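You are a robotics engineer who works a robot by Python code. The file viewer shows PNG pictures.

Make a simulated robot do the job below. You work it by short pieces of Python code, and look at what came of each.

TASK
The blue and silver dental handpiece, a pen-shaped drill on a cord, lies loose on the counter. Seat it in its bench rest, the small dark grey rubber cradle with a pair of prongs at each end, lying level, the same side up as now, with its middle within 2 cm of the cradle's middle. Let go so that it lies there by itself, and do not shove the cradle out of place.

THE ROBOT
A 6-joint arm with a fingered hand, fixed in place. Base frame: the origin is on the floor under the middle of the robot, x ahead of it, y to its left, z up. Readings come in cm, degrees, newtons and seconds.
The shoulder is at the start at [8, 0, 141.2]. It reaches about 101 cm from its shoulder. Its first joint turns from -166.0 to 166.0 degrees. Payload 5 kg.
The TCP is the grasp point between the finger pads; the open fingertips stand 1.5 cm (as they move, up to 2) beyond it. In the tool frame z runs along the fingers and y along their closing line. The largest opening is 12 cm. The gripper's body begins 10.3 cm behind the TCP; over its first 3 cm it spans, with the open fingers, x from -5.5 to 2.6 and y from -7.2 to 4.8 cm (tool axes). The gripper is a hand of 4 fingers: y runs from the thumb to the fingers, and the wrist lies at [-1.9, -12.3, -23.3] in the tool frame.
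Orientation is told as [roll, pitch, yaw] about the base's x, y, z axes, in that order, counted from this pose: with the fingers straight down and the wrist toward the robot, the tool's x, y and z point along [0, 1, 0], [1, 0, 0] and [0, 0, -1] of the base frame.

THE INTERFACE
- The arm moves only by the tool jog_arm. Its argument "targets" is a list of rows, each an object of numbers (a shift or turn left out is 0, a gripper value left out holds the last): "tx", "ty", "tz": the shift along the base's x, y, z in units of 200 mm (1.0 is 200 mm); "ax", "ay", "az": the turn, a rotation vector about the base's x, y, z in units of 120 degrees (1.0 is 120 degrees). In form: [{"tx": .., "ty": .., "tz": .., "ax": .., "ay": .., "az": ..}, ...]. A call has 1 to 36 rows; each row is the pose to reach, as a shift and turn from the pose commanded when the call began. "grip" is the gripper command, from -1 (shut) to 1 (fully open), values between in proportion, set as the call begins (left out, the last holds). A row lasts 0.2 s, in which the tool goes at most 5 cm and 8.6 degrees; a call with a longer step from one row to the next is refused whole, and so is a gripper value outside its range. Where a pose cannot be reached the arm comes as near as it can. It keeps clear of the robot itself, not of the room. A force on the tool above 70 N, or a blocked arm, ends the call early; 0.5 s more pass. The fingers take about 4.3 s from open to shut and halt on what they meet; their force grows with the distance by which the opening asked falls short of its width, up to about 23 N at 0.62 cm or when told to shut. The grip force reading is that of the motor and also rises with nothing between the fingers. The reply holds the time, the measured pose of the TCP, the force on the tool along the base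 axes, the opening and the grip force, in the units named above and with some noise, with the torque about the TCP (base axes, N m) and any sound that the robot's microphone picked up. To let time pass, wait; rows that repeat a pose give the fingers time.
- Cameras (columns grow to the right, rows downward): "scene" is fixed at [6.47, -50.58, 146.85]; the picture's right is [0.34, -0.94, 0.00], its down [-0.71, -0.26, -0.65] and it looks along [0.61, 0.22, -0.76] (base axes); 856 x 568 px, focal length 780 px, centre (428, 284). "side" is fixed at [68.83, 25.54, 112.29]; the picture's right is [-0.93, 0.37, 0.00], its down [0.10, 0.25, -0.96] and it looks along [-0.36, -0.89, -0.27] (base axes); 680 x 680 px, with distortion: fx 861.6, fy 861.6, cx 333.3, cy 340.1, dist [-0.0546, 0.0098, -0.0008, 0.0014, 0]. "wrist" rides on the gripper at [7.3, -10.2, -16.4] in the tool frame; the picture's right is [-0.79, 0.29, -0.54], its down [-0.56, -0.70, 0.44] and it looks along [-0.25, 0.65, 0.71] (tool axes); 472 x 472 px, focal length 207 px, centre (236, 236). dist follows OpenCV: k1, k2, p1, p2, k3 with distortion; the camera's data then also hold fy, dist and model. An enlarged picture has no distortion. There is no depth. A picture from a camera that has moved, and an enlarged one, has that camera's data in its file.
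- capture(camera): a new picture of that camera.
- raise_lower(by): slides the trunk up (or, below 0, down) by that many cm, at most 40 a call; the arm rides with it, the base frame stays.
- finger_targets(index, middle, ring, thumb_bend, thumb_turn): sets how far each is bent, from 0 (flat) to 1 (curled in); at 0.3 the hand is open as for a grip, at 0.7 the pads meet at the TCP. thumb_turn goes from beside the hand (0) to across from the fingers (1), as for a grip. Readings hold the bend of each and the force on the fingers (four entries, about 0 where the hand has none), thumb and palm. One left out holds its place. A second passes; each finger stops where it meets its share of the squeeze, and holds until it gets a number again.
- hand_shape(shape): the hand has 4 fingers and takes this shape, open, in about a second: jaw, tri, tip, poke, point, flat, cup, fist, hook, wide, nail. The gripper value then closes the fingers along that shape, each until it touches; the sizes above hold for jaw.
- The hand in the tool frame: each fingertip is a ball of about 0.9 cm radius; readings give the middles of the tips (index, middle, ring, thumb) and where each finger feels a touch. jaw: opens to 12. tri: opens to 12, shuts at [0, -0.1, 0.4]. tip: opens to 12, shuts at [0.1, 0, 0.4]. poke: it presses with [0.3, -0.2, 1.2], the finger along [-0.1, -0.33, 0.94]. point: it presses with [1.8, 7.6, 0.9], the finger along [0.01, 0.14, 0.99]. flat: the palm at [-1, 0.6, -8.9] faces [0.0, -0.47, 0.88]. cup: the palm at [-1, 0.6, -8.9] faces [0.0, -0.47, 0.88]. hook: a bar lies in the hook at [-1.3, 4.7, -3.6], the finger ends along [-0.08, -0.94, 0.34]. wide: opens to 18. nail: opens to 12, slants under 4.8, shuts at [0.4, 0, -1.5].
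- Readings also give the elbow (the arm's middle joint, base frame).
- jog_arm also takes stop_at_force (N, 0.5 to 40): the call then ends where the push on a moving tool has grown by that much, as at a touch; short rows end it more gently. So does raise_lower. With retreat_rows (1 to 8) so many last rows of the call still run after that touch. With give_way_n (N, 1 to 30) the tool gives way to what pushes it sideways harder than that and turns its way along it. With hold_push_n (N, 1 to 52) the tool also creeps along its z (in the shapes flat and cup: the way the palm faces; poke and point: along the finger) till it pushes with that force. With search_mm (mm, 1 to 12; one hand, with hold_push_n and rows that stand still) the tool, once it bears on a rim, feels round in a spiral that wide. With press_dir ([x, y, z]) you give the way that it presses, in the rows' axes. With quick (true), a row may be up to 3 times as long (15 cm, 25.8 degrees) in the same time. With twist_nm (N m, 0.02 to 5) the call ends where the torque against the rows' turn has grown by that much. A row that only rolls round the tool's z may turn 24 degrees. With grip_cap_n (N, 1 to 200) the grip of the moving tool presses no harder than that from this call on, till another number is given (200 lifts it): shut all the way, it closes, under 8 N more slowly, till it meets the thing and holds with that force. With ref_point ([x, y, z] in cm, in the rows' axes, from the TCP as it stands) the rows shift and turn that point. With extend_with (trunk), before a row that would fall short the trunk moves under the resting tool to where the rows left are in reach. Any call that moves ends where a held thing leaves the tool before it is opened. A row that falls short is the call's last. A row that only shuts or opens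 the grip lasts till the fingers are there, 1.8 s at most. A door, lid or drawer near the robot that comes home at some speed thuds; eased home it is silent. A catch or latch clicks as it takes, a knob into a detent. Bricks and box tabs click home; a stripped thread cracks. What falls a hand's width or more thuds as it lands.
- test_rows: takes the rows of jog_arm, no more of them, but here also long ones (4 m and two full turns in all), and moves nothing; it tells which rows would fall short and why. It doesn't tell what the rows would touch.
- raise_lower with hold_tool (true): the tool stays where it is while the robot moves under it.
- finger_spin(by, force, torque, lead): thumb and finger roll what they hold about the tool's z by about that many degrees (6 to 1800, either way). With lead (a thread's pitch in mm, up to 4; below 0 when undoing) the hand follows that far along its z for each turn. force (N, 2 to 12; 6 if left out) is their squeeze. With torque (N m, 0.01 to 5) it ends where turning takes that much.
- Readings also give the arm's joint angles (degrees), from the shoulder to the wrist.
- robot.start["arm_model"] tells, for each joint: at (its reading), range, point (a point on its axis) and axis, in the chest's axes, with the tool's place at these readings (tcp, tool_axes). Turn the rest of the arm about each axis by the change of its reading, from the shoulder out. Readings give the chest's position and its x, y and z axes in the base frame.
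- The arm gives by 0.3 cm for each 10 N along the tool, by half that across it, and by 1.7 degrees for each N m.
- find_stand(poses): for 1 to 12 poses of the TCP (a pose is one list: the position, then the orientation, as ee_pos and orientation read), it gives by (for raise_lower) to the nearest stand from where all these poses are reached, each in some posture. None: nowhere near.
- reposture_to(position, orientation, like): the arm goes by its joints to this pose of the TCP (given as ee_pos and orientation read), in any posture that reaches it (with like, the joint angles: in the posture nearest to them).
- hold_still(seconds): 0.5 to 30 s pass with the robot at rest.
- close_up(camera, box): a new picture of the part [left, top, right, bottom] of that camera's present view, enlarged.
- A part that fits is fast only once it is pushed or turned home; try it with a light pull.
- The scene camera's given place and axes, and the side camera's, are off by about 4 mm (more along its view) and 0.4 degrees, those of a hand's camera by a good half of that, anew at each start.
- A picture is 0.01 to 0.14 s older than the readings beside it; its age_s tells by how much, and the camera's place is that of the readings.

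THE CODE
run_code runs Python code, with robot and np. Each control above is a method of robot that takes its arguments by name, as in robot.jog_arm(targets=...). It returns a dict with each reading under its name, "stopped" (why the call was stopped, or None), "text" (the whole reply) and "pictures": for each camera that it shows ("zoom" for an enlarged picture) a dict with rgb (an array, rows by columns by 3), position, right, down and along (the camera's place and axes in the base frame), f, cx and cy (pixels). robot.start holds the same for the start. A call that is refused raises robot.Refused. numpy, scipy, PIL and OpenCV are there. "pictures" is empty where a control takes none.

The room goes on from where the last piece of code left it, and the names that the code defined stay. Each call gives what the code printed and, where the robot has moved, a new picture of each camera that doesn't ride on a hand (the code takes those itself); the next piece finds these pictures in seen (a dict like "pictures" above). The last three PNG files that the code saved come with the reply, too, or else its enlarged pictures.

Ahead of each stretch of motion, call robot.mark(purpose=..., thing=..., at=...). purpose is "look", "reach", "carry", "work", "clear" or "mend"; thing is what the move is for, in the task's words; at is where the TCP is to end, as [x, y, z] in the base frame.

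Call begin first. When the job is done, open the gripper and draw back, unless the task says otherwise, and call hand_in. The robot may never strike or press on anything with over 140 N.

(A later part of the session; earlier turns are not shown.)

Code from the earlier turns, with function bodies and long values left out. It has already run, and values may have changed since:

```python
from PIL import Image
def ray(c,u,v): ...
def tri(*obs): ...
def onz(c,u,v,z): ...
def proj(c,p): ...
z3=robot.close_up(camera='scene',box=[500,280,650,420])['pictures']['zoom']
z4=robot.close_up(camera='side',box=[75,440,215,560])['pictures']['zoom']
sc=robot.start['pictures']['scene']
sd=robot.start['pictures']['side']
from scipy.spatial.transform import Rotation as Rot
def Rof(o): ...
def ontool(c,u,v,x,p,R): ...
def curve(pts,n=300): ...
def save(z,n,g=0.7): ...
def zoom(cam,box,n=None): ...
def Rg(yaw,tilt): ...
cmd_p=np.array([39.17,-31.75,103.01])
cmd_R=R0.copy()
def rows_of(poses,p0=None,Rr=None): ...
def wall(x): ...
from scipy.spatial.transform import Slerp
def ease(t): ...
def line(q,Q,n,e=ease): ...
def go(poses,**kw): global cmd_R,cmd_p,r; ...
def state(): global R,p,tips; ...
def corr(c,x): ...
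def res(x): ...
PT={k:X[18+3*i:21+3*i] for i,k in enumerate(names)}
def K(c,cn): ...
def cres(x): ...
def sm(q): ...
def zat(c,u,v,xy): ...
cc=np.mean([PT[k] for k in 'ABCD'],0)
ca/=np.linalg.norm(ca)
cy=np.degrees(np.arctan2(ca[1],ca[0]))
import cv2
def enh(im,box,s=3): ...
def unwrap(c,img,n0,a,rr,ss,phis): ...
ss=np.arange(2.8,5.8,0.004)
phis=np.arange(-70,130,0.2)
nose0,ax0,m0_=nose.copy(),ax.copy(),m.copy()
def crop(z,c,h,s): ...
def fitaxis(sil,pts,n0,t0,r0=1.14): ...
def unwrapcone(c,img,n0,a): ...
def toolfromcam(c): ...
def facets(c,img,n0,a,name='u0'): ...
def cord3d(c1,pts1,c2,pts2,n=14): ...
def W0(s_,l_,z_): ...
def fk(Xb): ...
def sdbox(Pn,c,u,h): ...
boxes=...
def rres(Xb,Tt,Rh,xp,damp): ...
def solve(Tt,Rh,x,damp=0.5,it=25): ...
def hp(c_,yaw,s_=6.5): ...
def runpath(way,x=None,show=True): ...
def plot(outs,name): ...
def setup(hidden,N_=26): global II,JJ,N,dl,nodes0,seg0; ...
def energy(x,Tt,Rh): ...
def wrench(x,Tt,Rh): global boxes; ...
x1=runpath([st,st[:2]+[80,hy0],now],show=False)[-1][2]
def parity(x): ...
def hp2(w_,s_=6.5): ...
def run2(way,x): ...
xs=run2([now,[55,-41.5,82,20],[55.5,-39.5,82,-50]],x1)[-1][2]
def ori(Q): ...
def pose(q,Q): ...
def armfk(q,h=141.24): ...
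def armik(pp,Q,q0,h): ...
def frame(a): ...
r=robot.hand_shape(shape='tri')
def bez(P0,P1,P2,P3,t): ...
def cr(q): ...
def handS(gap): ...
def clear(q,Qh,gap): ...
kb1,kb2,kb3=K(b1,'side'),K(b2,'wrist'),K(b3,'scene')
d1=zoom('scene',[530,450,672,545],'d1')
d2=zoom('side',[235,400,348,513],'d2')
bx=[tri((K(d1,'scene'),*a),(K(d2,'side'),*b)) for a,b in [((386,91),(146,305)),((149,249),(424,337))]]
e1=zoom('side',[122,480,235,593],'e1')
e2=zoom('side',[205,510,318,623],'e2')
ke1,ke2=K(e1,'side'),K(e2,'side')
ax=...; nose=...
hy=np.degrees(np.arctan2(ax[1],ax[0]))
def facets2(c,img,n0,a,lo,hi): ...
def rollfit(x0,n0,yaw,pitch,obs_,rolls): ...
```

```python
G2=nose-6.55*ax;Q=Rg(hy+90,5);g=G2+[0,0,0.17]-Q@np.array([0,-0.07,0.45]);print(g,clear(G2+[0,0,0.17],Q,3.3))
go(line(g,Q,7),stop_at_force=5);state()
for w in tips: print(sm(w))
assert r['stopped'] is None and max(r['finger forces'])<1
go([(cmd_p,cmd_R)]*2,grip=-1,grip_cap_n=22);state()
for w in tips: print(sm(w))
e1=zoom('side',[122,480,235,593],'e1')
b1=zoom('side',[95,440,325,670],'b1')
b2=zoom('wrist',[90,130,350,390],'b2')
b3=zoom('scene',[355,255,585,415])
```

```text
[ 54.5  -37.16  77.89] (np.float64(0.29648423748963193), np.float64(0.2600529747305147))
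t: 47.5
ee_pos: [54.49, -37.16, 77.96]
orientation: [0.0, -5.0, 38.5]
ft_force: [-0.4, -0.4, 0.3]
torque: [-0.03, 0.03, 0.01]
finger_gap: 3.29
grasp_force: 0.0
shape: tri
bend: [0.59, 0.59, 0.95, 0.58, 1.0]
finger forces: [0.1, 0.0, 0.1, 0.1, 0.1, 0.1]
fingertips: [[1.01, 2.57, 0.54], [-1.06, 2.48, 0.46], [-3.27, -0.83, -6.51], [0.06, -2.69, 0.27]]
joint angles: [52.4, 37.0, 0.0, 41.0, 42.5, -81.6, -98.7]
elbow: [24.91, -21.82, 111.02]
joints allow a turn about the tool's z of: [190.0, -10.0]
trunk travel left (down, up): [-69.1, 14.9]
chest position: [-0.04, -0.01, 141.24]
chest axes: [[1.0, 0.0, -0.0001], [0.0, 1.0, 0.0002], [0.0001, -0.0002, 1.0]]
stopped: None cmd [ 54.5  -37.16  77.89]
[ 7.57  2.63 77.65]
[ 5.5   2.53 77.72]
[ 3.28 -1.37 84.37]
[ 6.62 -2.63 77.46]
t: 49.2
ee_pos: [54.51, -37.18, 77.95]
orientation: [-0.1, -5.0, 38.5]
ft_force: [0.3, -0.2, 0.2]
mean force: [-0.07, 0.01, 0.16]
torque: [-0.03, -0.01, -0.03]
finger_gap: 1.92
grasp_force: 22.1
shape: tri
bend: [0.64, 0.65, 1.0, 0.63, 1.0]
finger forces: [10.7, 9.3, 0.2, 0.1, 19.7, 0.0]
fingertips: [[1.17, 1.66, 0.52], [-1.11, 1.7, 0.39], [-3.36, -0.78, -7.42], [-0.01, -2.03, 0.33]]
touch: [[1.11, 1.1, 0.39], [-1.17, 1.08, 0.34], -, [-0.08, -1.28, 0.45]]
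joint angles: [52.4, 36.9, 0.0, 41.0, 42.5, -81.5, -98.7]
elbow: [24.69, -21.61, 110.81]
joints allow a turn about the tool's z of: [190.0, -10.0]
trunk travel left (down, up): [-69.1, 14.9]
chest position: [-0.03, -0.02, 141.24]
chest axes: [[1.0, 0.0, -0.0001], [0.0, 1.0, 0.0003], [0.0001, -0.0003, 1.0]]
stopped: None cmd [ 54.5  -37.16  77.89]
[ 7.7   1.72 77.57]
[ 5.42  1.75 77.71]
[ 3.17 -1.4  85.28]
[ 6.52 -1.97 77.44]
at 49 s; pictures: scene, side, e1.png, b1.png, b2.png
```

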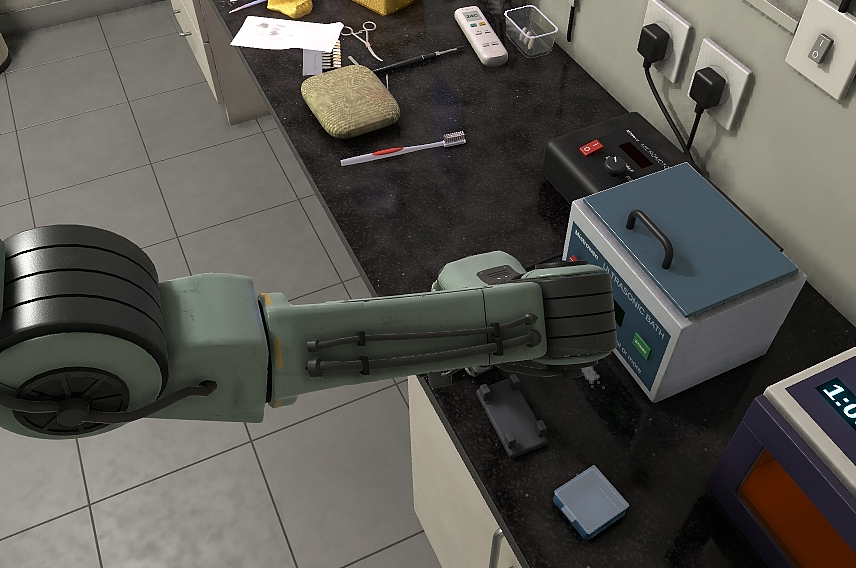

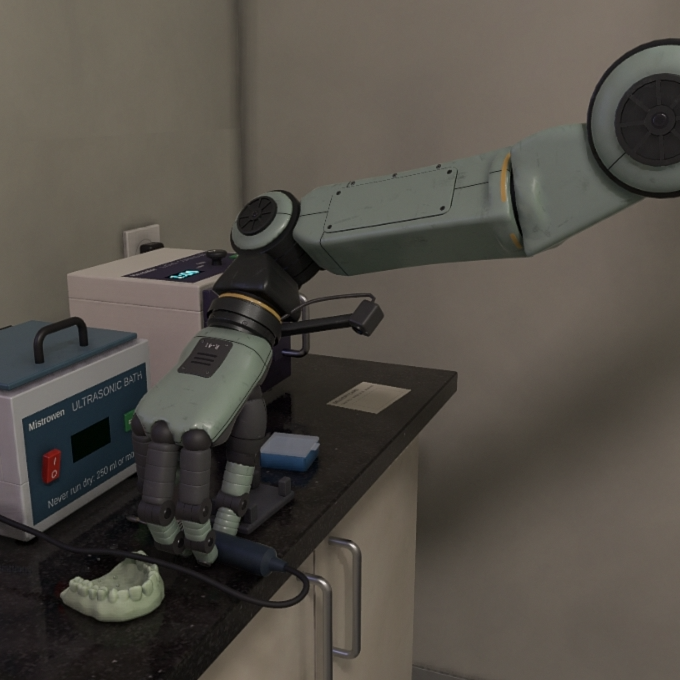

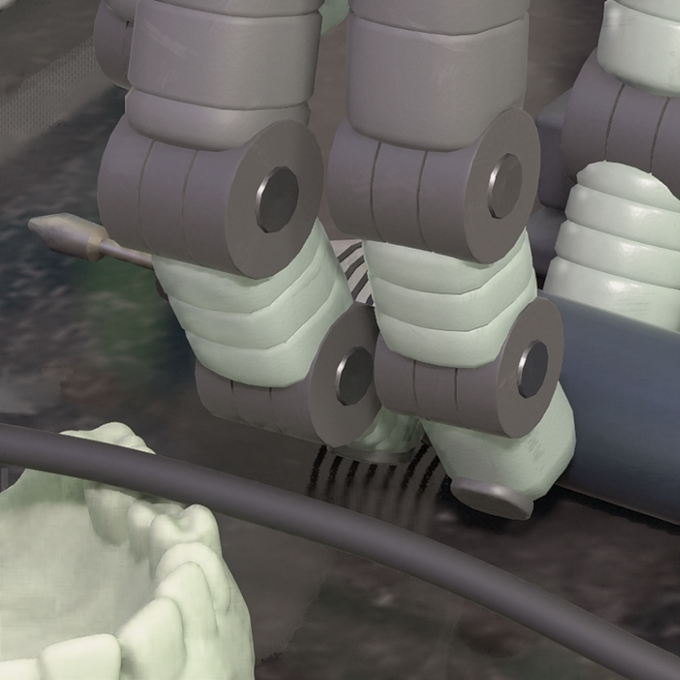

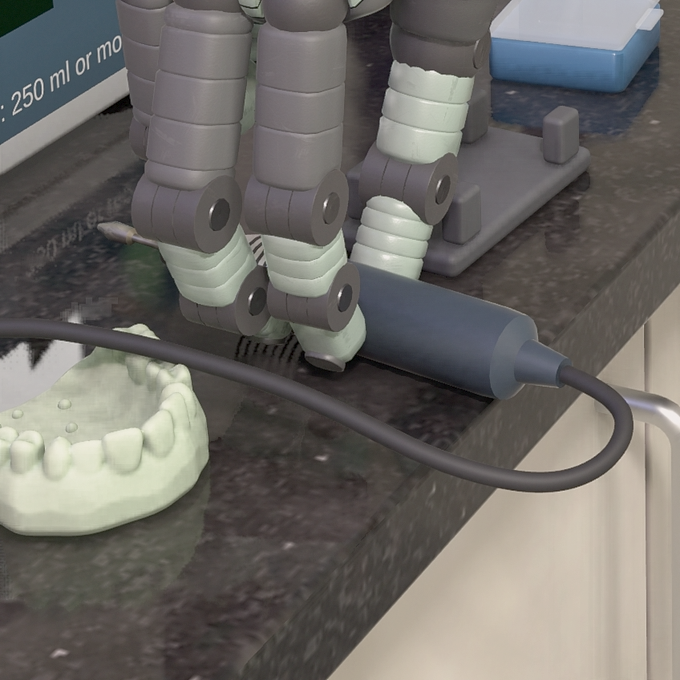

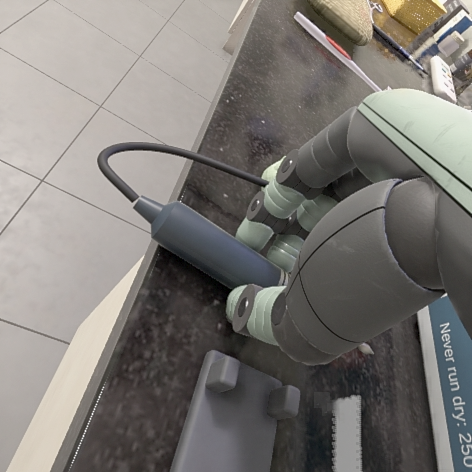

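```python
Gg=nose-6.55*ax;oT=cmd_R.T@(Gg-cmd_p);aT=cmd_R.T@ax
Gh=np.array([cc[0],cc[1],80.5]);n=24;path=[];way=[];y0=hy+90;y1=cy-90
for i in range(1,n+1):
    t=i/n;u=np.clip((t-0.14)/0.76,0,1);u=0.3*u+0.7*ease(u);a=ease(np.clip((t-0.1)/0.72,0,1))
    c_=Gg+(Gh-Gg)*a;c_[2]=Gg[2]+(84.5-Gg[2])*ease(min(1,t/0.36))+(Gh[2]-84.5)*ease(np.clip((t-0.66)/0.34,0,1))
    Qi=Rg(y0+(y1-y0)*u,5+7*u);path.append((c_-Qi@oT,Qi));way.append(list(c_)+[y0+(y1-y0)*u-90,9-7*u,0])
    assert sdbox(c_+9.3*(Qi@aT),*boxes[0])>2
x=solve(*hp2(np.r_[Gg,hy,9,0]),xs,0.3,60)
for b_,Pn,_ in run2([list(Gg)+[hy,9,0]]+way[2::3],x):
    print(b_[:4],'cord gap to cast %.1f'%sdbox(curve(Pn,200),*boxes[3]).min())
t=robot.test_rows(targets=rows_of(path))['text'];print(t);assert t.startswith('every row')
robot.mark(purpose='carry',thing='dental handpiece',at=[float(v) for v in path[-1][0]-[0,0,2.4]])
go(path+[path[-1]]*2);state()
b1=zoom('side',[160,400,330,570],'b1')
b2=zoom('wrist',[60,120,380,440],'b2')
b3=zoom('scene',[430,320,630,510],'b3')
kb1,kb2,kb3=K(b1,'side'),K(b2,'wrist'),K(b3,'scene')
for s_ in (-2.75,0,13.8):
    q=Gh+(6.55-s_)*(cmd_R@aT);print(s_,proj(kb1,q),proj(kb2,q),proj(kb3,q))
for k_ in 'ABCD': print(k_,proj(kb1,PT[k_]),proj(kb2,PT[k_]),proj(kb3,PT[k_]))
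```

```text
4.05 [-0.02  0.2   4.17 -0.34  0.03 -1.11] max z 80.6
[ 54.46 -37.21  79.28 -51.53] cord gap to cast 0.2
[ 53.87 -37.92  82.89 -58.75] cord gap to cast 0.7
[ 52.7  -39.32  84.5  -73.42] cord gap to cast 0.7
[ 51.3  -41.01  84.5  -91.85] cord gap to cast 0.1
[  50.01  -42.56   84.5  -110.81] cord gap to cast 0.2
[  49.17  -43.57   83.81 -127.04] cord gap to cast 0.3
[  49.02  -43.74   81.72 -137.3 ] cord gap to cast 0.1
[  49.02  -43.74   80.5  -138.35] cord gap to cast 0.2
every row is in reach
fingertips at the last pose, as now bent (base frame): [[51.1, -44.3, 81.0], [49.4, -45.8, 81.1], [45.1, -44.3, 88.2], [47.8, -42.3, 80.4]]
t: 54.5
ee_pos: [49.03, -43.8, 81.19]
orientation: [0.1, -11.9, -48.2]
ft_force: [0.6, 0.1, -2.8]
mean force: [-0.57, -0.33, -2.16]
torque: [-0.02, -0.03, 0.04]
finger_gap: 1.86
grasp_force: 22.1
shape: tri
bend: [0.65, 0.65, 1.0, 0.63, 1.0]
finger forces: [10.8, 8.6, 0.1, 0.0, 19.8, 0.0]
fingertips: [[1.17, 1.66, 0.52], [-1.11, 1.7, 0.39], [-3.28, -0.49, -7.86], [0.06, -2.02, 0.32]]
touch: [[1.06, 1.09, 0.42], [-1.07, 1.1, 0.48], -, [0.1, -1.34, 0.34]]
joint angles: [48.8, 7.2, 0.0, 89.6, 0.6, -47.8, -0.9]
elbow: [14.09, -6.55, 101.48]
joints allow a turn about the tool's z of: [160.0, -150.0]
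trunk travel left (down, up): [-69.1, 14.9]
chest position: [-0.04, -0.01, 141.24]
chest axes: [[1.0, 0.0, -0.0001], [0.0, 1.0, 0.0002], [0.0001, -0.0002, 1.0]]
stopped: None cmd [ 48.99 -43.71  81.12]
-2.75 [563.15 129.46] [346.75 301.62] [511.93 461.37]
0 [508.78 167.3 ] [319.72 284.53] [470.54 387.27]
13.8 [181.07 395.39] [154.57 180.06] [288.38  61.15]
A [231.55 389.25] [203.82 213.57] [379.73 172.05]
B [360.83 418.4 ] [187.9  249.88] [292.52 202.86]
C [374.5  287.52] [268.31 254.06] [460.34 312.79]
D [498.66 313.7 ] [261.08 293.09] [368.27 346.15]
at 55 s; pictures: scene, side, b1.png, b2.png, b3.png
```

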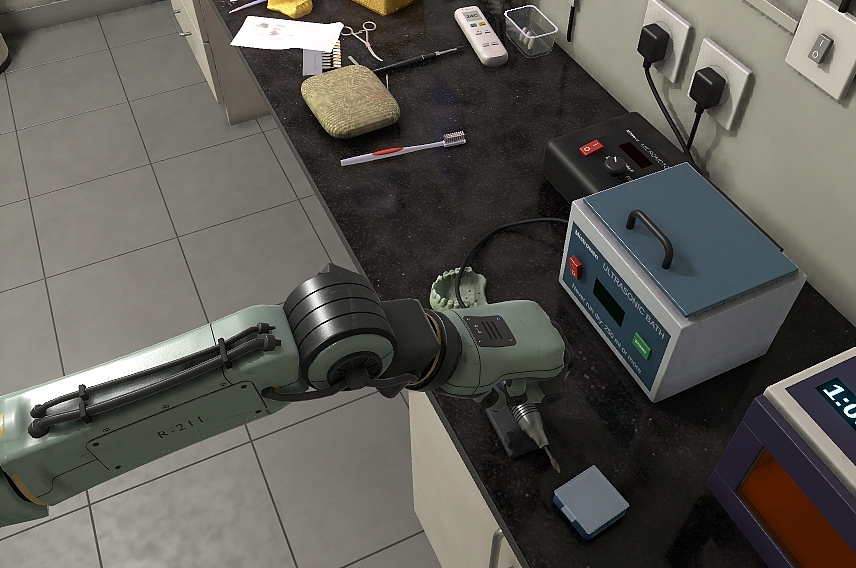

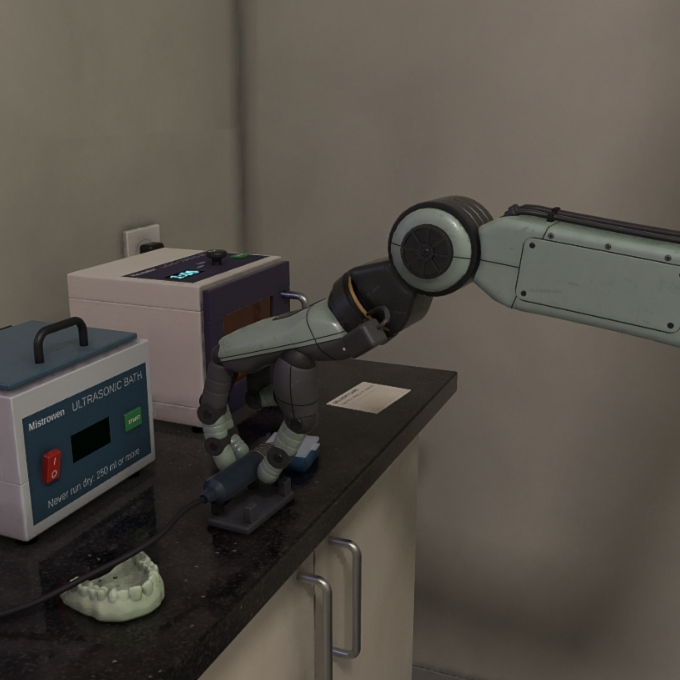

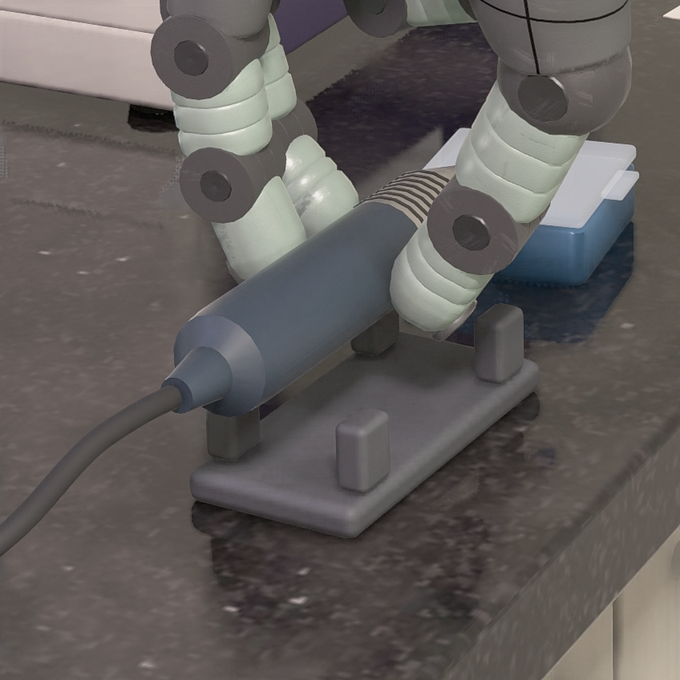

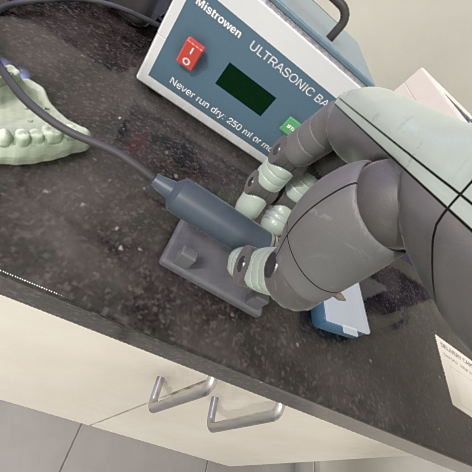

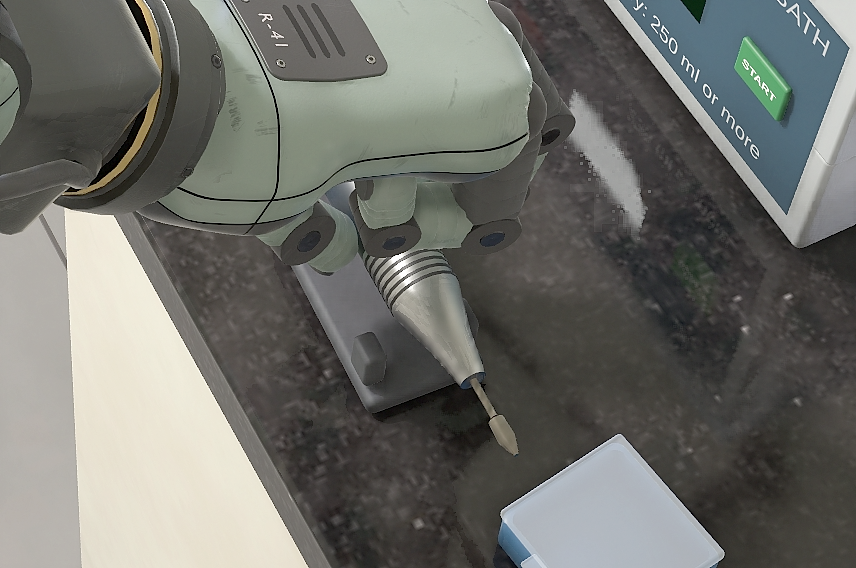

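```python
b4=zoom('wrist',[150,220,270,340],'b4');kb4=K(b4,'wrist')
for k_ in 'ABCD': print(k_,proj(kb4,PT[k_]))
a_=cmd_R@aT
nose,ax=fitaxis([(kb1,(240,283)),(kb1,(355,208)),(kb1,(280,386)),(kb1,(385,316)),(kb3,(370,272)),(kb3,(447,259))],[(kb1,(177,395),13.8),(kb3,(516,452),-2.75),(kb3,(472,380),0),(kb2,(158,180),13.8)],Gh+6.55*a_,Gh-7.25*a_,1.18)
for s_ in (-2.75,0,3.55,6.55,9.55,13.8): print(s_,cr(nose-s_*ax),proj(kb4,nose-s_*ax))
facets2(kb3,b3['rgb'],nose,ax,-65,10)
for w in tips: print(cr(w),proj(kb1,w),proj(kb4,w))
```

```text
A [189.55 176.16]
B [147.13 272.96]
C [361.52 284.11]
D [342.25 388.17]
fit res [-0.01 -0.13 -0.06  0.13  0.    0.04 -0.    0.03 -0.04  0.1   0.04  0.06
 -0.13 -0.01] nose [ 44.11 -48.15  80.91] yaw -138.85158163145843 pitch 2.0823731391980784
-2.75 [-9.35 -0.   81.01] [585.07 405.65]
0 [-6.6  -0.03 80.91] [510.15 359.93]
3.55 [-3.05 -0.06 80.78] [407.1  297.04]
6.55 [-0.05 -0.08 80.67] [313.9  240.16]
9.55 [ 2.94 -0.11 80.56] [214.5 179.5]
13.8 [ 7.19 -0.15 80.41] [61.8  86.31]
corner -8.8 amp 9.3 rms 49.1
[ 1.14 -1.78 81.03] [270.93 249.32] [298.28 162.17]
[-1.14 -1.8  81.16] [324.74 208.05] [368.67 203.99]
[-3.33  2.04 88.77] [ 512.09 -110.29] [678.86 219.11]
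[ 0.02  1.86 80.46] [436.47 284.01] [290.16 305.42]
at 55 s; pictures: b4.png
```

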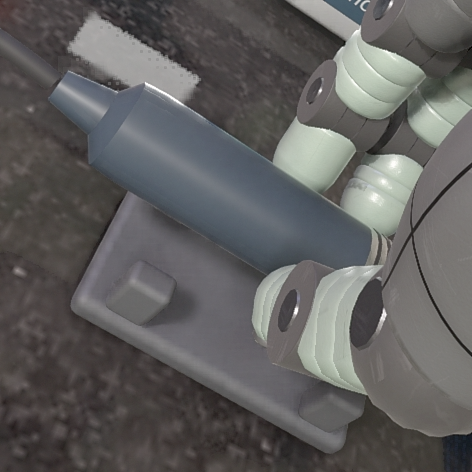

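```python
e1=zoom('side',[185,430,298,543],'e1');e3=zoom('scene',[465,385,607,479],'e3')
ke1,ke3=K(e1,'side'),K(e3,'scene')
def overlay(z,k,n0,a,name):
    im=(255*(z['rgb']/255.)**0.6).astype('uint8').copy()
    for s_ in (-2.75,0,13.8): cv2.circle(im,tuple(np.round(proj(k,n0-s_*a)).astype(int).tolist()),2,(255,0,0),-1)
    for s_ in np.arange(3.5,12,1.0):
        q=n0-s_*a;v=np.cross(a,q-k['position']);v/=np.linalg.norm(v)
        for sg in (-1,1): cv2.circle(im,tuple(np.round(proj(k,q+sg*1.2*v)).astype(int).tolist()),1,(255,255,0),-1)
    for k_ in 'ABCD': cv2.circle(im,tuple(np.round(proj(k,PT[k_])).astype(int).tolist()),2,(0,255,0),-1)
    Image.fromarray(im).save(name+'.png')
overlay(e1,ke1,nose,ax,'e1');overlay(e3,ke3,nose,ax,'e3');overlay(b4,kb4,nose,ax,'b4')
```

```text
at 55 s; pictures: e1.png, e3.png, b4.png
```

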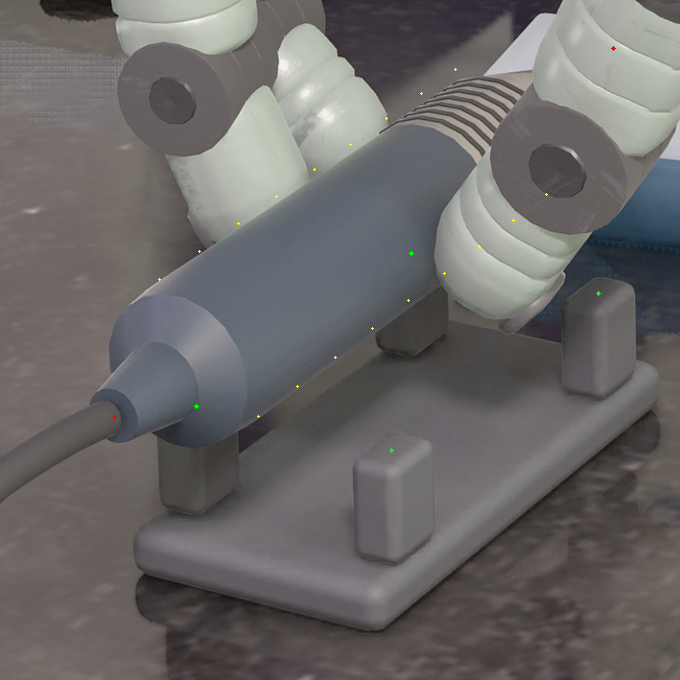

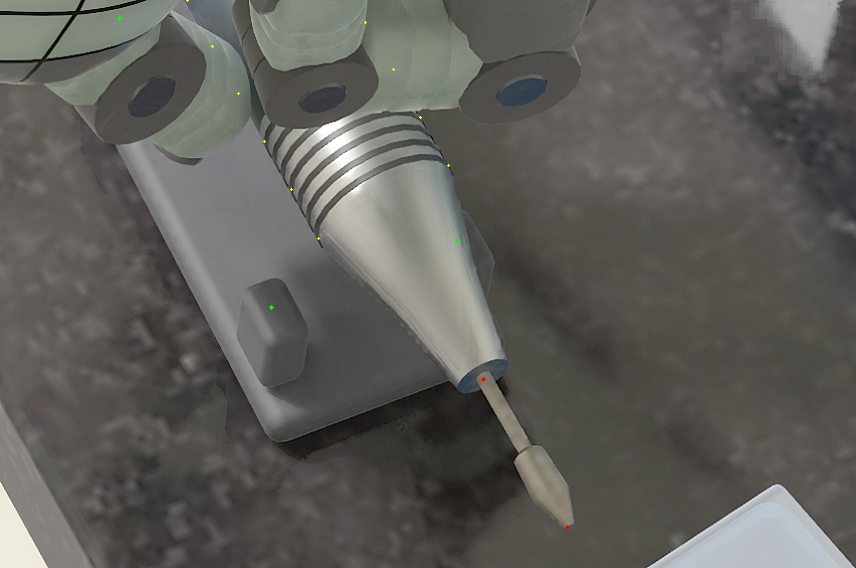

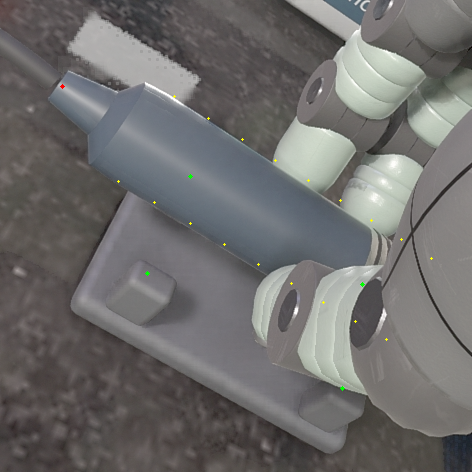

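```python
nose,ax=fitaxis([(ke1,(205,251)),(ke1,(310,181)),(ke1,(385,129)),(ke1,(260,411)),(ke1,(335,357)),(ke1,(430,287)),(ke3,(265,139)),(ke3,(318,240)),(ke3,(419,117)),(ke3,(450,166)),(kb4,(193,108)),(kb4,(273,161)),(kb4,(343,211)),(kb4,(128,187)),(kb4,(223,242))],[(ke1,(113,415),13.8),(ke3,(569,523),-2.75),(ke3,(482,376),0),(kb4,(57,83),13.8)],nose,nose-13.8*ax,1.17)
for s_ in (-2.75,3.55,6.55,9.55,13.8): print(s_,cr(nose-s_*ax))
Gg=nose-6.55*ax;oT=cmd_R.T@(Gg-cmd_p)
tgt=-ca+np.array([0,0,0.003]);rv=np.cross(ax,tgt);print(np.degrees(rv))
assert np.linalg.norm(np.degrees(rv))<3 and np.abs(cr(Gg)[:2]).max()<0.4
Qf=Rot.from_rotvec(rv).as_matrix()@cmd_R;Gf=np.array([cc[0],cc[1],78.1])
n=10;sl=Slerp([0,1],Rot.from_matrix([cmd_R,Qf]));path=[]
for i in range(1,n+1):
    t=i/n;a=ease(min(1,t/0.4));b=0.3*t+0.7*ease(t);Qi=sl(a).as_matrix();path.append((Gg+(Gf-Gg)*np.array([a,a,b])-Qi@oT,Qi))
go(path+[path[-1]]*2,stop_at_force=4);state()
e1=zoom('side',[185,440,298,553]);e3=zoom('scene',[450,390,592,484]);b4=zoom('wrist',[150,220,270,340])
ke1,ke3,kb4=K(e1,'side'),K(e3,'scene'),K(b4,'wrist')
nose,ax=Gf-6.55*ca,-ca
overlay(e1,ke1,nose,ax,'e1');overlay(e3,ke3,nose,ax,'e3');overlay(b4,kb4,nose,ax,'b4')
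```

```text
fit res [-0.   -0.02 -0.01 -0.02 -0.    0.   -0.    0.04  0.02  0.05  0.03  0.
 -0.1   0.01 -0.03 -0.    0.01 -0.01  0.04  0.02  0.02 -0.04 -0.03] nose [ 44.32 -48.13  80.6 ] yaw -137.8979990142097 pitch 0.2889772060023293
-2.75 [-9.18 -0.17 80.62]
3.55 [-2.88 -0.12 80.59]
6.55 [ 0.12 -0.1  80.57]
9.55 [ 3.12 -0.07 80.56]
13.8 [ 7.37 -0.04 80.53]
[ 0.08 -0.09 -0.45]
t: 57.5
ee_pos: [48.92, -43.72, 78.73]
orientation: [0.0, -11.9, -48.6]
ft_force: [-0.8, 0.2, -0.8]
mean force: [-0.42, 0.84, 1.17]
torque: [-0.02, 0.0, 0.05]
finger_gap: 1.86
grasp_force: 22.2
shape: tri
bend: [0.65, 0.65, 1.0, 0.63, 1.0]
finger forces: [11.0, 8.5, 0.1, 0.1, 19.9, 0.1]
fingertips: [[1.17, 1.66, 0.52], [-1.11, 1.7, 0.39], [-3.28, -0.49, -7.86], [0.06, -2.02, 0.32]]
touch: [[1.11, 1.07, 0.42], [-1.08, 1.11, 0.34], -, [0.06, -1.32, 0.35]]
joint angles: [48.8, 7.1, 0.0, 85.7, 0.2, -44.0, -0.3]
elbow: [14.09, -6.55, 101.48]
joints allow a turn about the tool's z of: [140.0, -130.0]
trunk travel left (down, up): [-69.1, 14.9]
chest position: [-0.05, 0.01, 141.23]
chest axes: [[1.0, 0.0, 0.0], [0.0, 1.0, 0.0001], [0.0, -0.0001, 1.0]]
stopped in row 12: the force on the tool changed by as much as was asked; the commanded pose now lies on the row's line, as far along as the tool got
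stopped: stopped in row 12: the force on the tool changed by as much as was asked; the commanded pose now lies on the row's line, as far along as the tool got cmd [ 48.92 -43.72  78.73]
at 57 s; pictures: scene, side, e1.png, e3.png, b4.png
```

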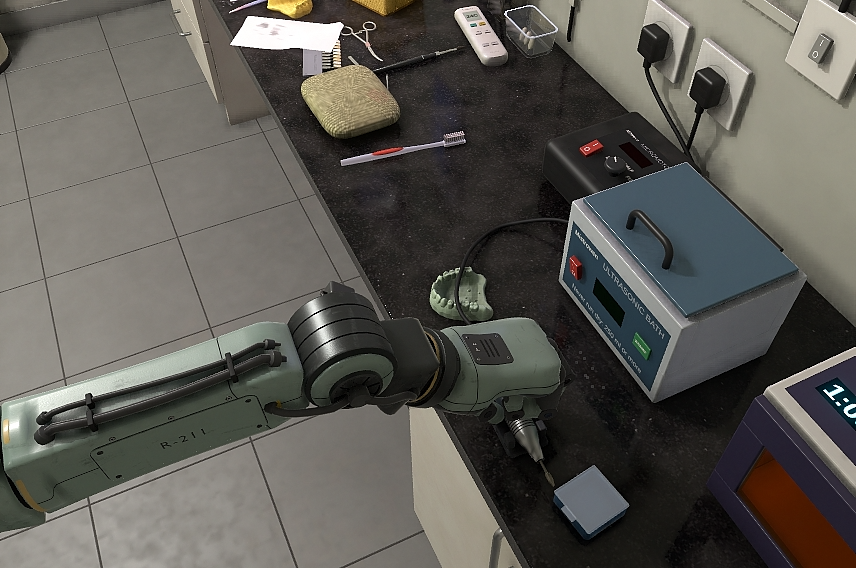

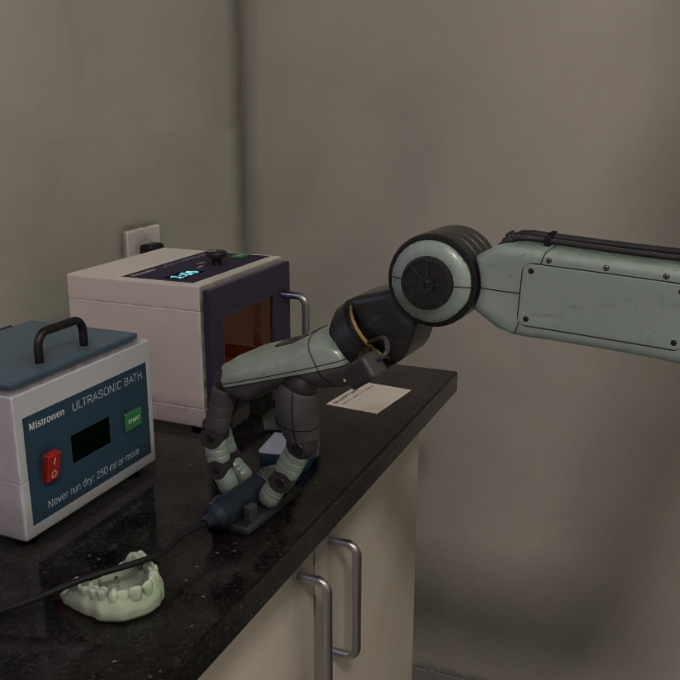

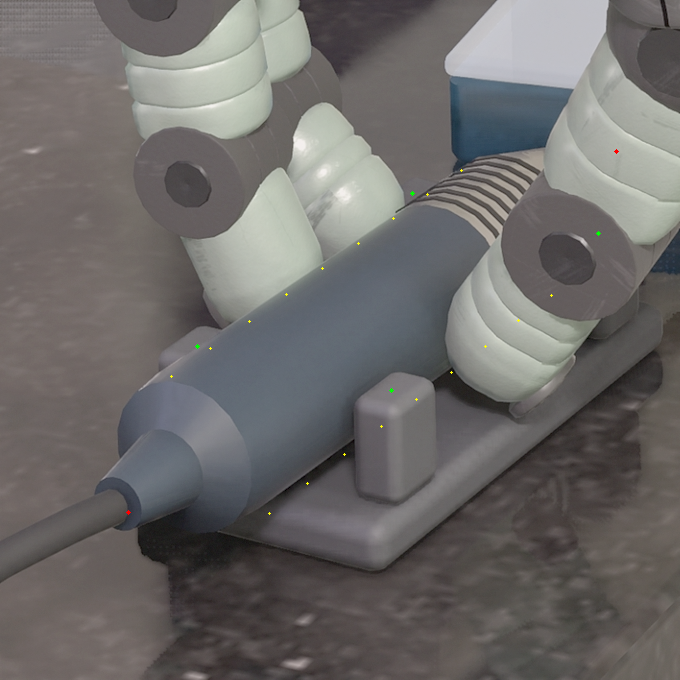

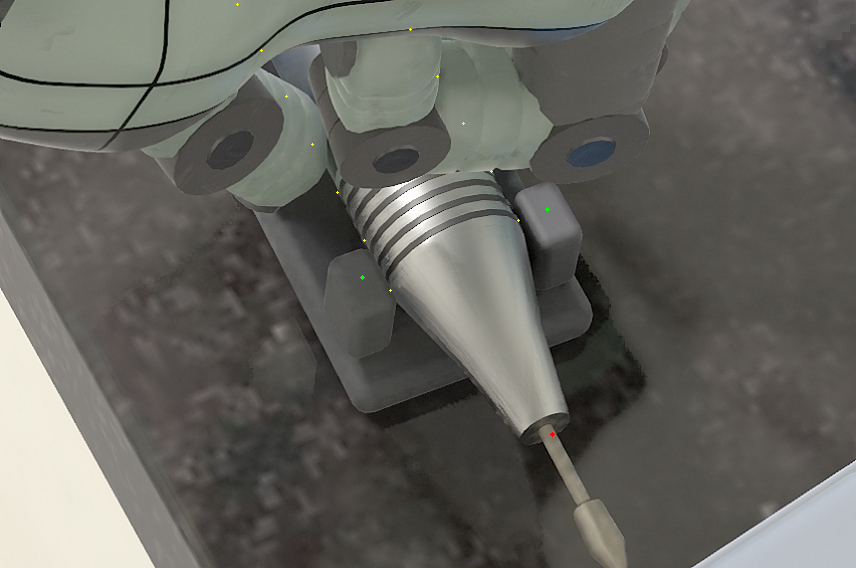

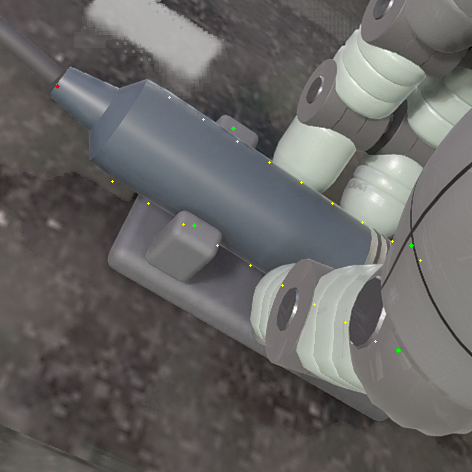

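```python
back=np.array([40.,-33.,97.])
robot.mark(purpose='clear',thing='dental handpiece',at=back.tolist())
go([(cmd_p+[0,0,z_],cmd_R) for z_ in (0.04,0.09,0.14,0.18,0.2,0.2,0.2)],grip=-0.45);state()
for w in tips: print(cr(w))
e1=zoom('side',[185,440,298,553]);e3=zoom('scene',[450,390,592,484]);b4=zoom('wrist',[150,220,270,340])
ke1,ke3,kb4=K(e1,'side'),K(e3,'scene'),K(b4,'wrist')
overlay(e1,ke1,nose,ax,'e1');overlay(e3,ke3,nose,ax,'e3');overlay(b4,kb4,nose,ax,'b4')
```

```text
t: 59.8
ee_pos: [48.84, -43.77, 79.0]
orientation: [0.0, -11.9, -48.7]
ft_force: [-0.2, 0.8, 0.8]
mean force: [0.04, -0.09, 0.42]
torque: [-0.02, -0.01, -0.03]
finger_gap: 3.3
grasp_force: 0.0
shape: tri
bend: [0.59, 0.59, 0.95, 0.59, 1.0]
finger forces: [0.0, 0.1, 0.0, 0.0, 0.0, 0.0]
fingertips: [[1.21, 2.55, 0.48], [-1.1, 2.49, 0.41], [-3.31, -0.75, -6.49], [0.01, -2.65, 0.22]]
joint angles: [48.8, 7.2, 0.0, 86.0, 0.1, -44.2, -0.2]
elbow: [14.09, -6.55, 101.48]
joints allow a turn about the tool's z of: [150.0, -130.0]
trunk travel left (down, up): [-69.1, 14.9]
chest position: [-0.04, -0.0, 141.24]
chest axes: [[1.0, 0.0, 0.0], [0.0, 1.0, 0.0001], [0.0, -0.0001, 1.0]]
stopped: None cmd [ 48.92 -43.72  78.93]
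[ 1.04 -2.5  79.06]
[-1.27 -2.41 79.11]
[-3.45  2.19 85.2 ]
[-0.13  2.65 78.24]
at 60 s; pictures: scene, side, e1.png, e3.png, b4.png
```

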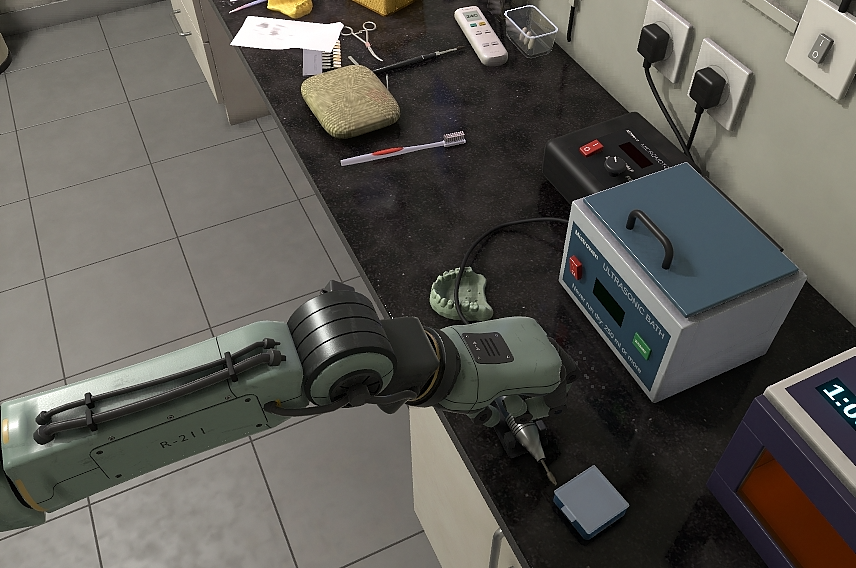

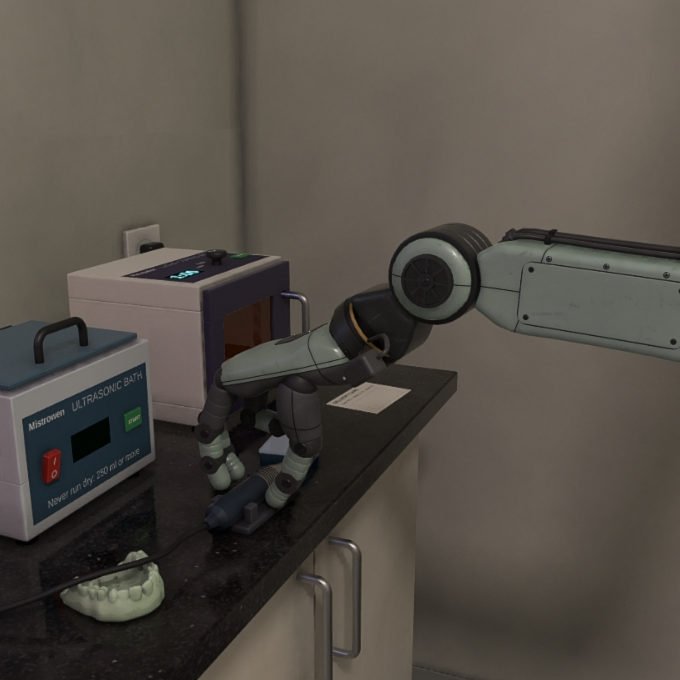

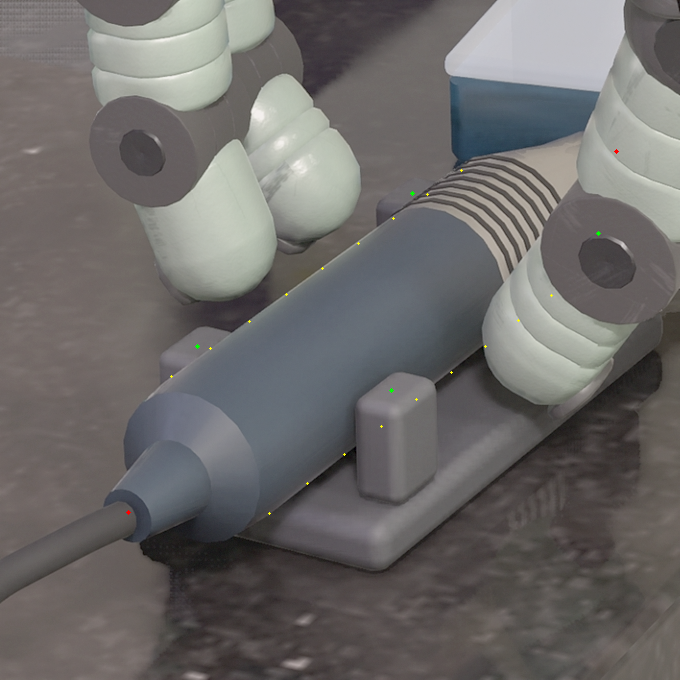

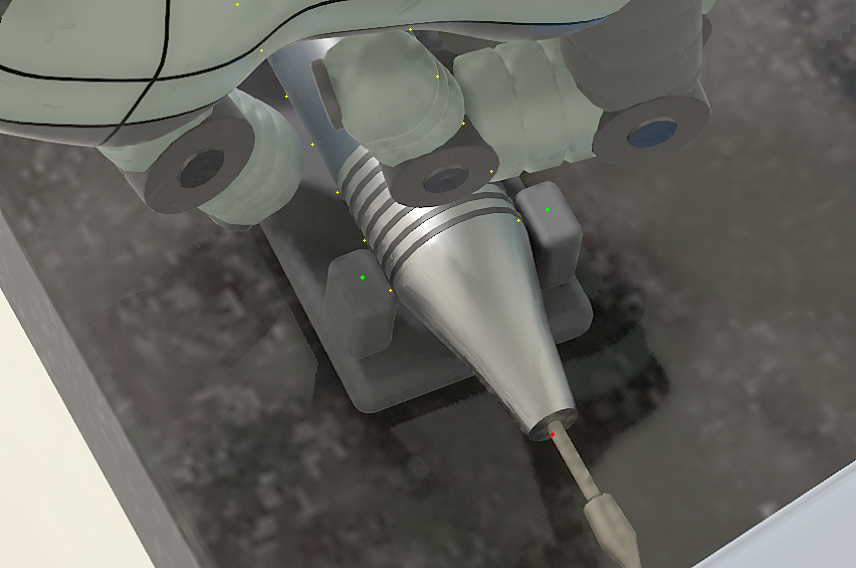

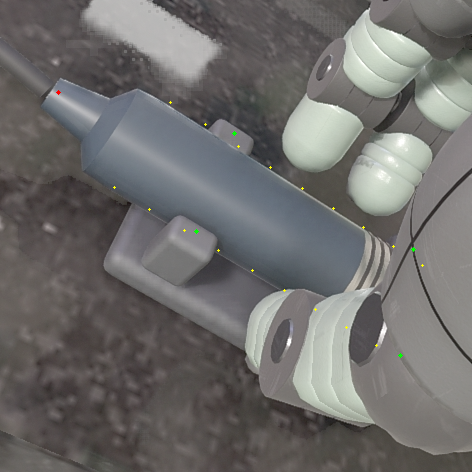

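```python
n=15;path=[(bez(cmd_p,cmd_p+[0,0,13],back+[4,-5,-1],back,0.25*i/n+0.75*ease(i/n)),cmd_R) for i in range(1,n+1)]
t=robot.test_rows(targets=rows_of(path))['text'];assert t.startswith('every row')
go(path,grip=1);state()
e1=zoom('side',[192,445,305,558]);e3=zoom('scene',[440,330,600,500]);z1b=zoom('scene',[380,130,856,560],'z1b')
ke1,ke3=K(e1,'side'),K(e3,'scene')
overlay(e1,ke1,nose,ax,'e1');overlay(e3,ke3,nose,ax,'e3')
```

```text
t: 63.3
ee_pos: [40.0, -33.02, 97.14]
orientation: [0.0, -12.0, -48.7]
ft_force: [-0.3, 0.6, 0.7]
torque: [0.01, 0.02, 0.0]
finger_gap: 11.54
grasp_force: 0.1
shape: tri
bend: [0.3, 0.3, 0.95, 0.33, 0.97]
finger forces: [0.0, 0.0, 0.1, 0.1, 0.1, 0.0]
fingertips: [[1.18, 6.9, 0.42], [-1.1, 6.89, 0.47], [-3.31, -0.75, -6.49], [-0.07, -7.03, 0.19]]
joint angles: [48.1, -6.2, 0.0, 132.7, -0.5, -77.5, 0.5]
elbow: [7.53, 0.66, 100.31]
joints allow a turn about the tool's z of: [80.0, -80.0]
trunk travel left (down, up): [-69.1, 14.9]
chest position: [-0.06, 0.02, 141.24]
chest axes: [[1.0, 0.0, 0.0001], [0.0, 1.0, 0.0], [-0.0001, 0.0, 1.0]]
stopped: None cmd [ 40. -33.  97.]
at 63 s; pictures: scene, side, z1b.png, e1.png, e3.png
```

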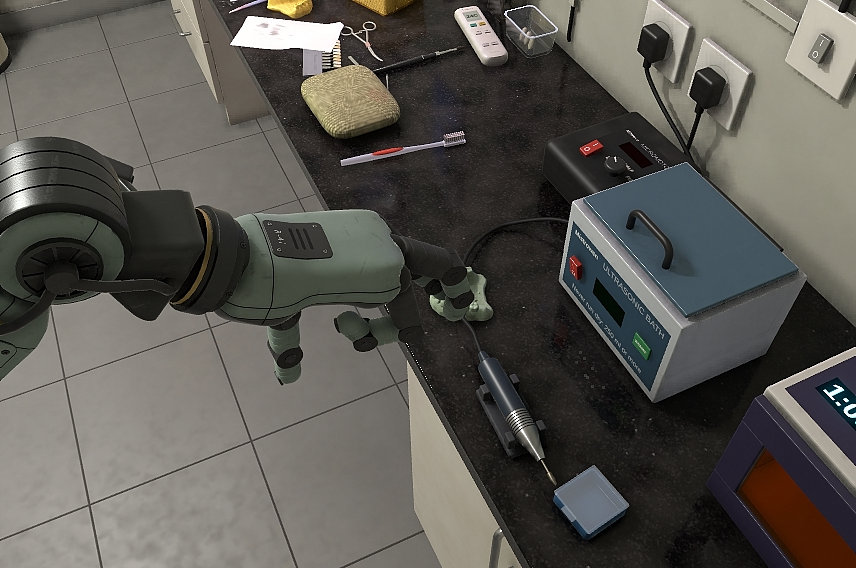

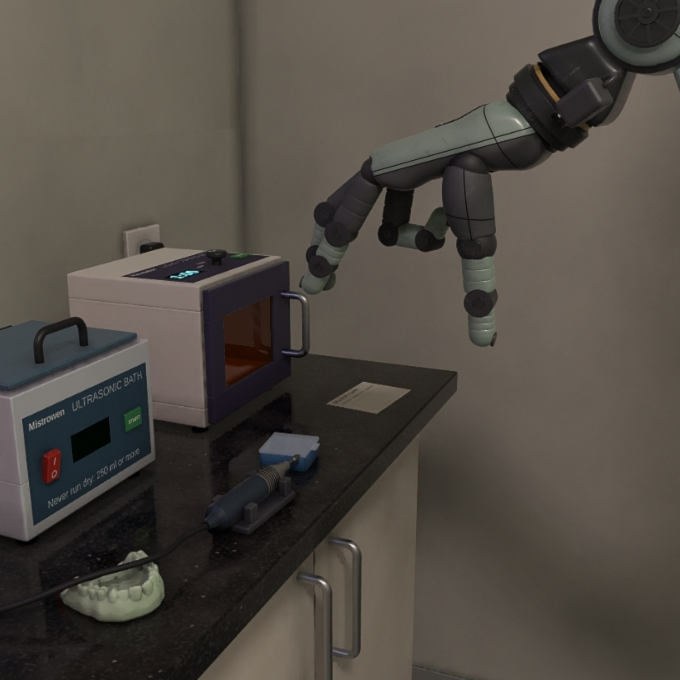

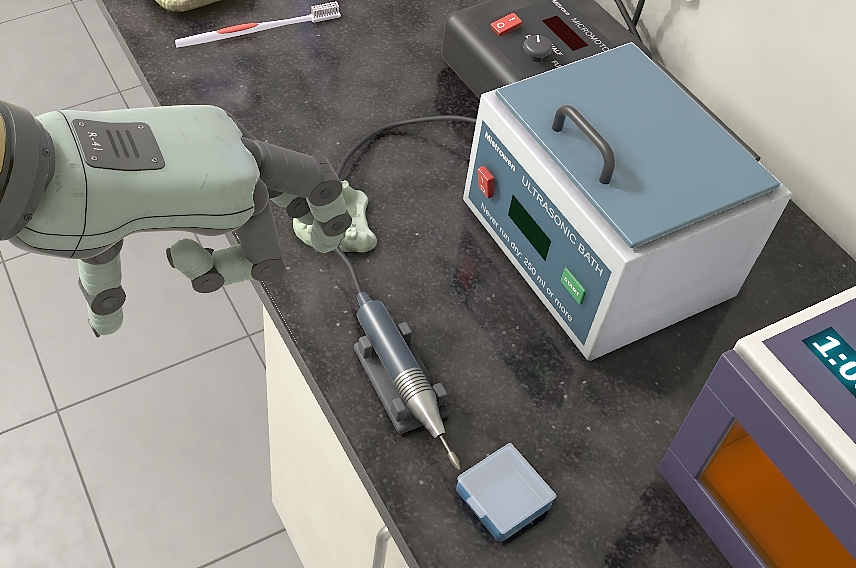

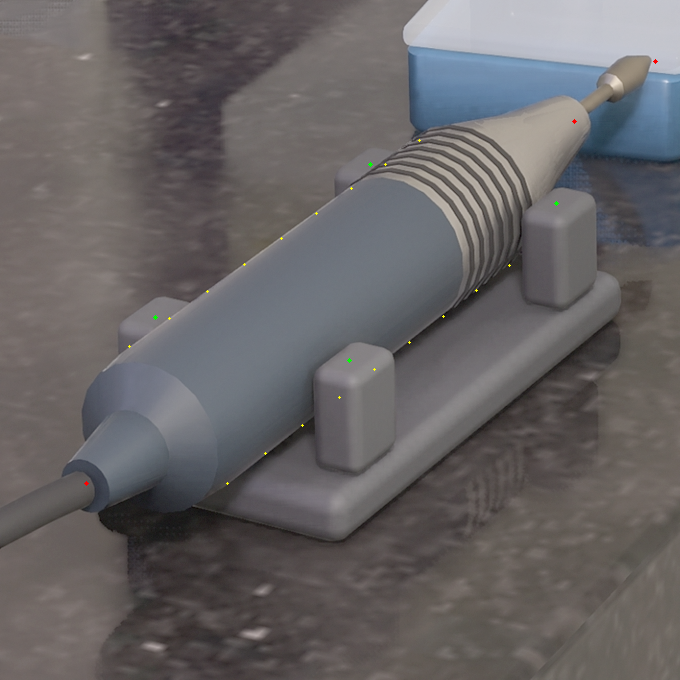

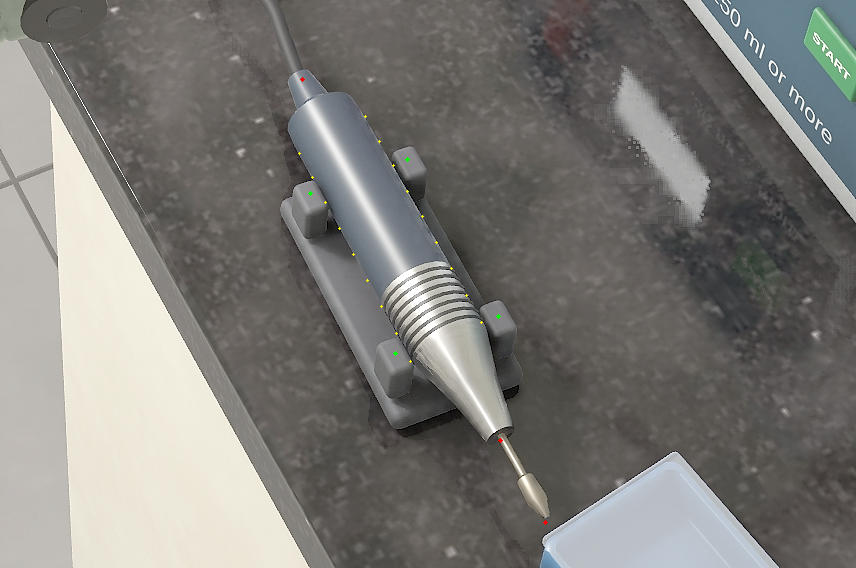

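```python
bt,e=tri((ke1,648,60),(ke3,547,516));tl,e2=tri((ke1,86,485),(ke3,301,78));print(cr(bt),e,cr(tl),e2,np.linalg.norm(bt-tl))
axf=(bt-tl)/np.linalg.norm(bt-tl);nf=bt-2.75*axf
print('pitch',np.degrees(np.arcsin(axf[2])),'middle with bur',cr((bt+tl)/2),'without',cr((nf+tl)/2))
facets2(ke1,e1['rgb'],nf,axf,-70,2)
robot.hold_still(seconds=3)
f1=zoom('side',[192,445,305,558]);f3=zoom('scene',[440,330,600,500])
g_=lambda z,b:z['rgb'][b[1]:b[3],b[0]:b[2]].mean(2).astype(np.float32)
print('creep px',cv2.phaseCorrelate(g_(e1,(340,110,600,320)),g_(f1,(340,110,600,320)))[0],cv2.phaseCorrelate(g_(e3,(370,250,540,450)),g_(f3,(370,250,540,450)))[0])
nowp=robot.capture(camera='side')['pictures']['side']['rgb'];nows=robot.capture(camera='scene')['pictures']['scene']['rgb']
Image.fromarray(np.clip(np.abs(nowp.astype(int)-sd['rgb'])*4,0,255).astype('uint8')).save('d1.png')
Image.fromarray(np.clip(np.abs(nows.astype(int)-sc['rgb'])*4,0,255).astype('uint8')).save('d2.png')
```

```text
[-9.19 -0.09 78.16] [0.01919588048371756, 0.019195880483711174] [ 7.3   0.02 78.1 ] [0.009820139306860603, 0.00982013930683805] 16.487950998276474
pitch 0.20238241572820034 middle with bur [-0.95 -0.04 78.13] without [ 0.43 -0.03 78.12]
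corner 0.5 amp 41.9 rms 64.5
creep px (-0.0003822417569381287, -0.007707470060921651) (0.005758646843290194, 0.016157511538906988)
at 66 s; pictures: scene, side, d1.png, d2.png
```

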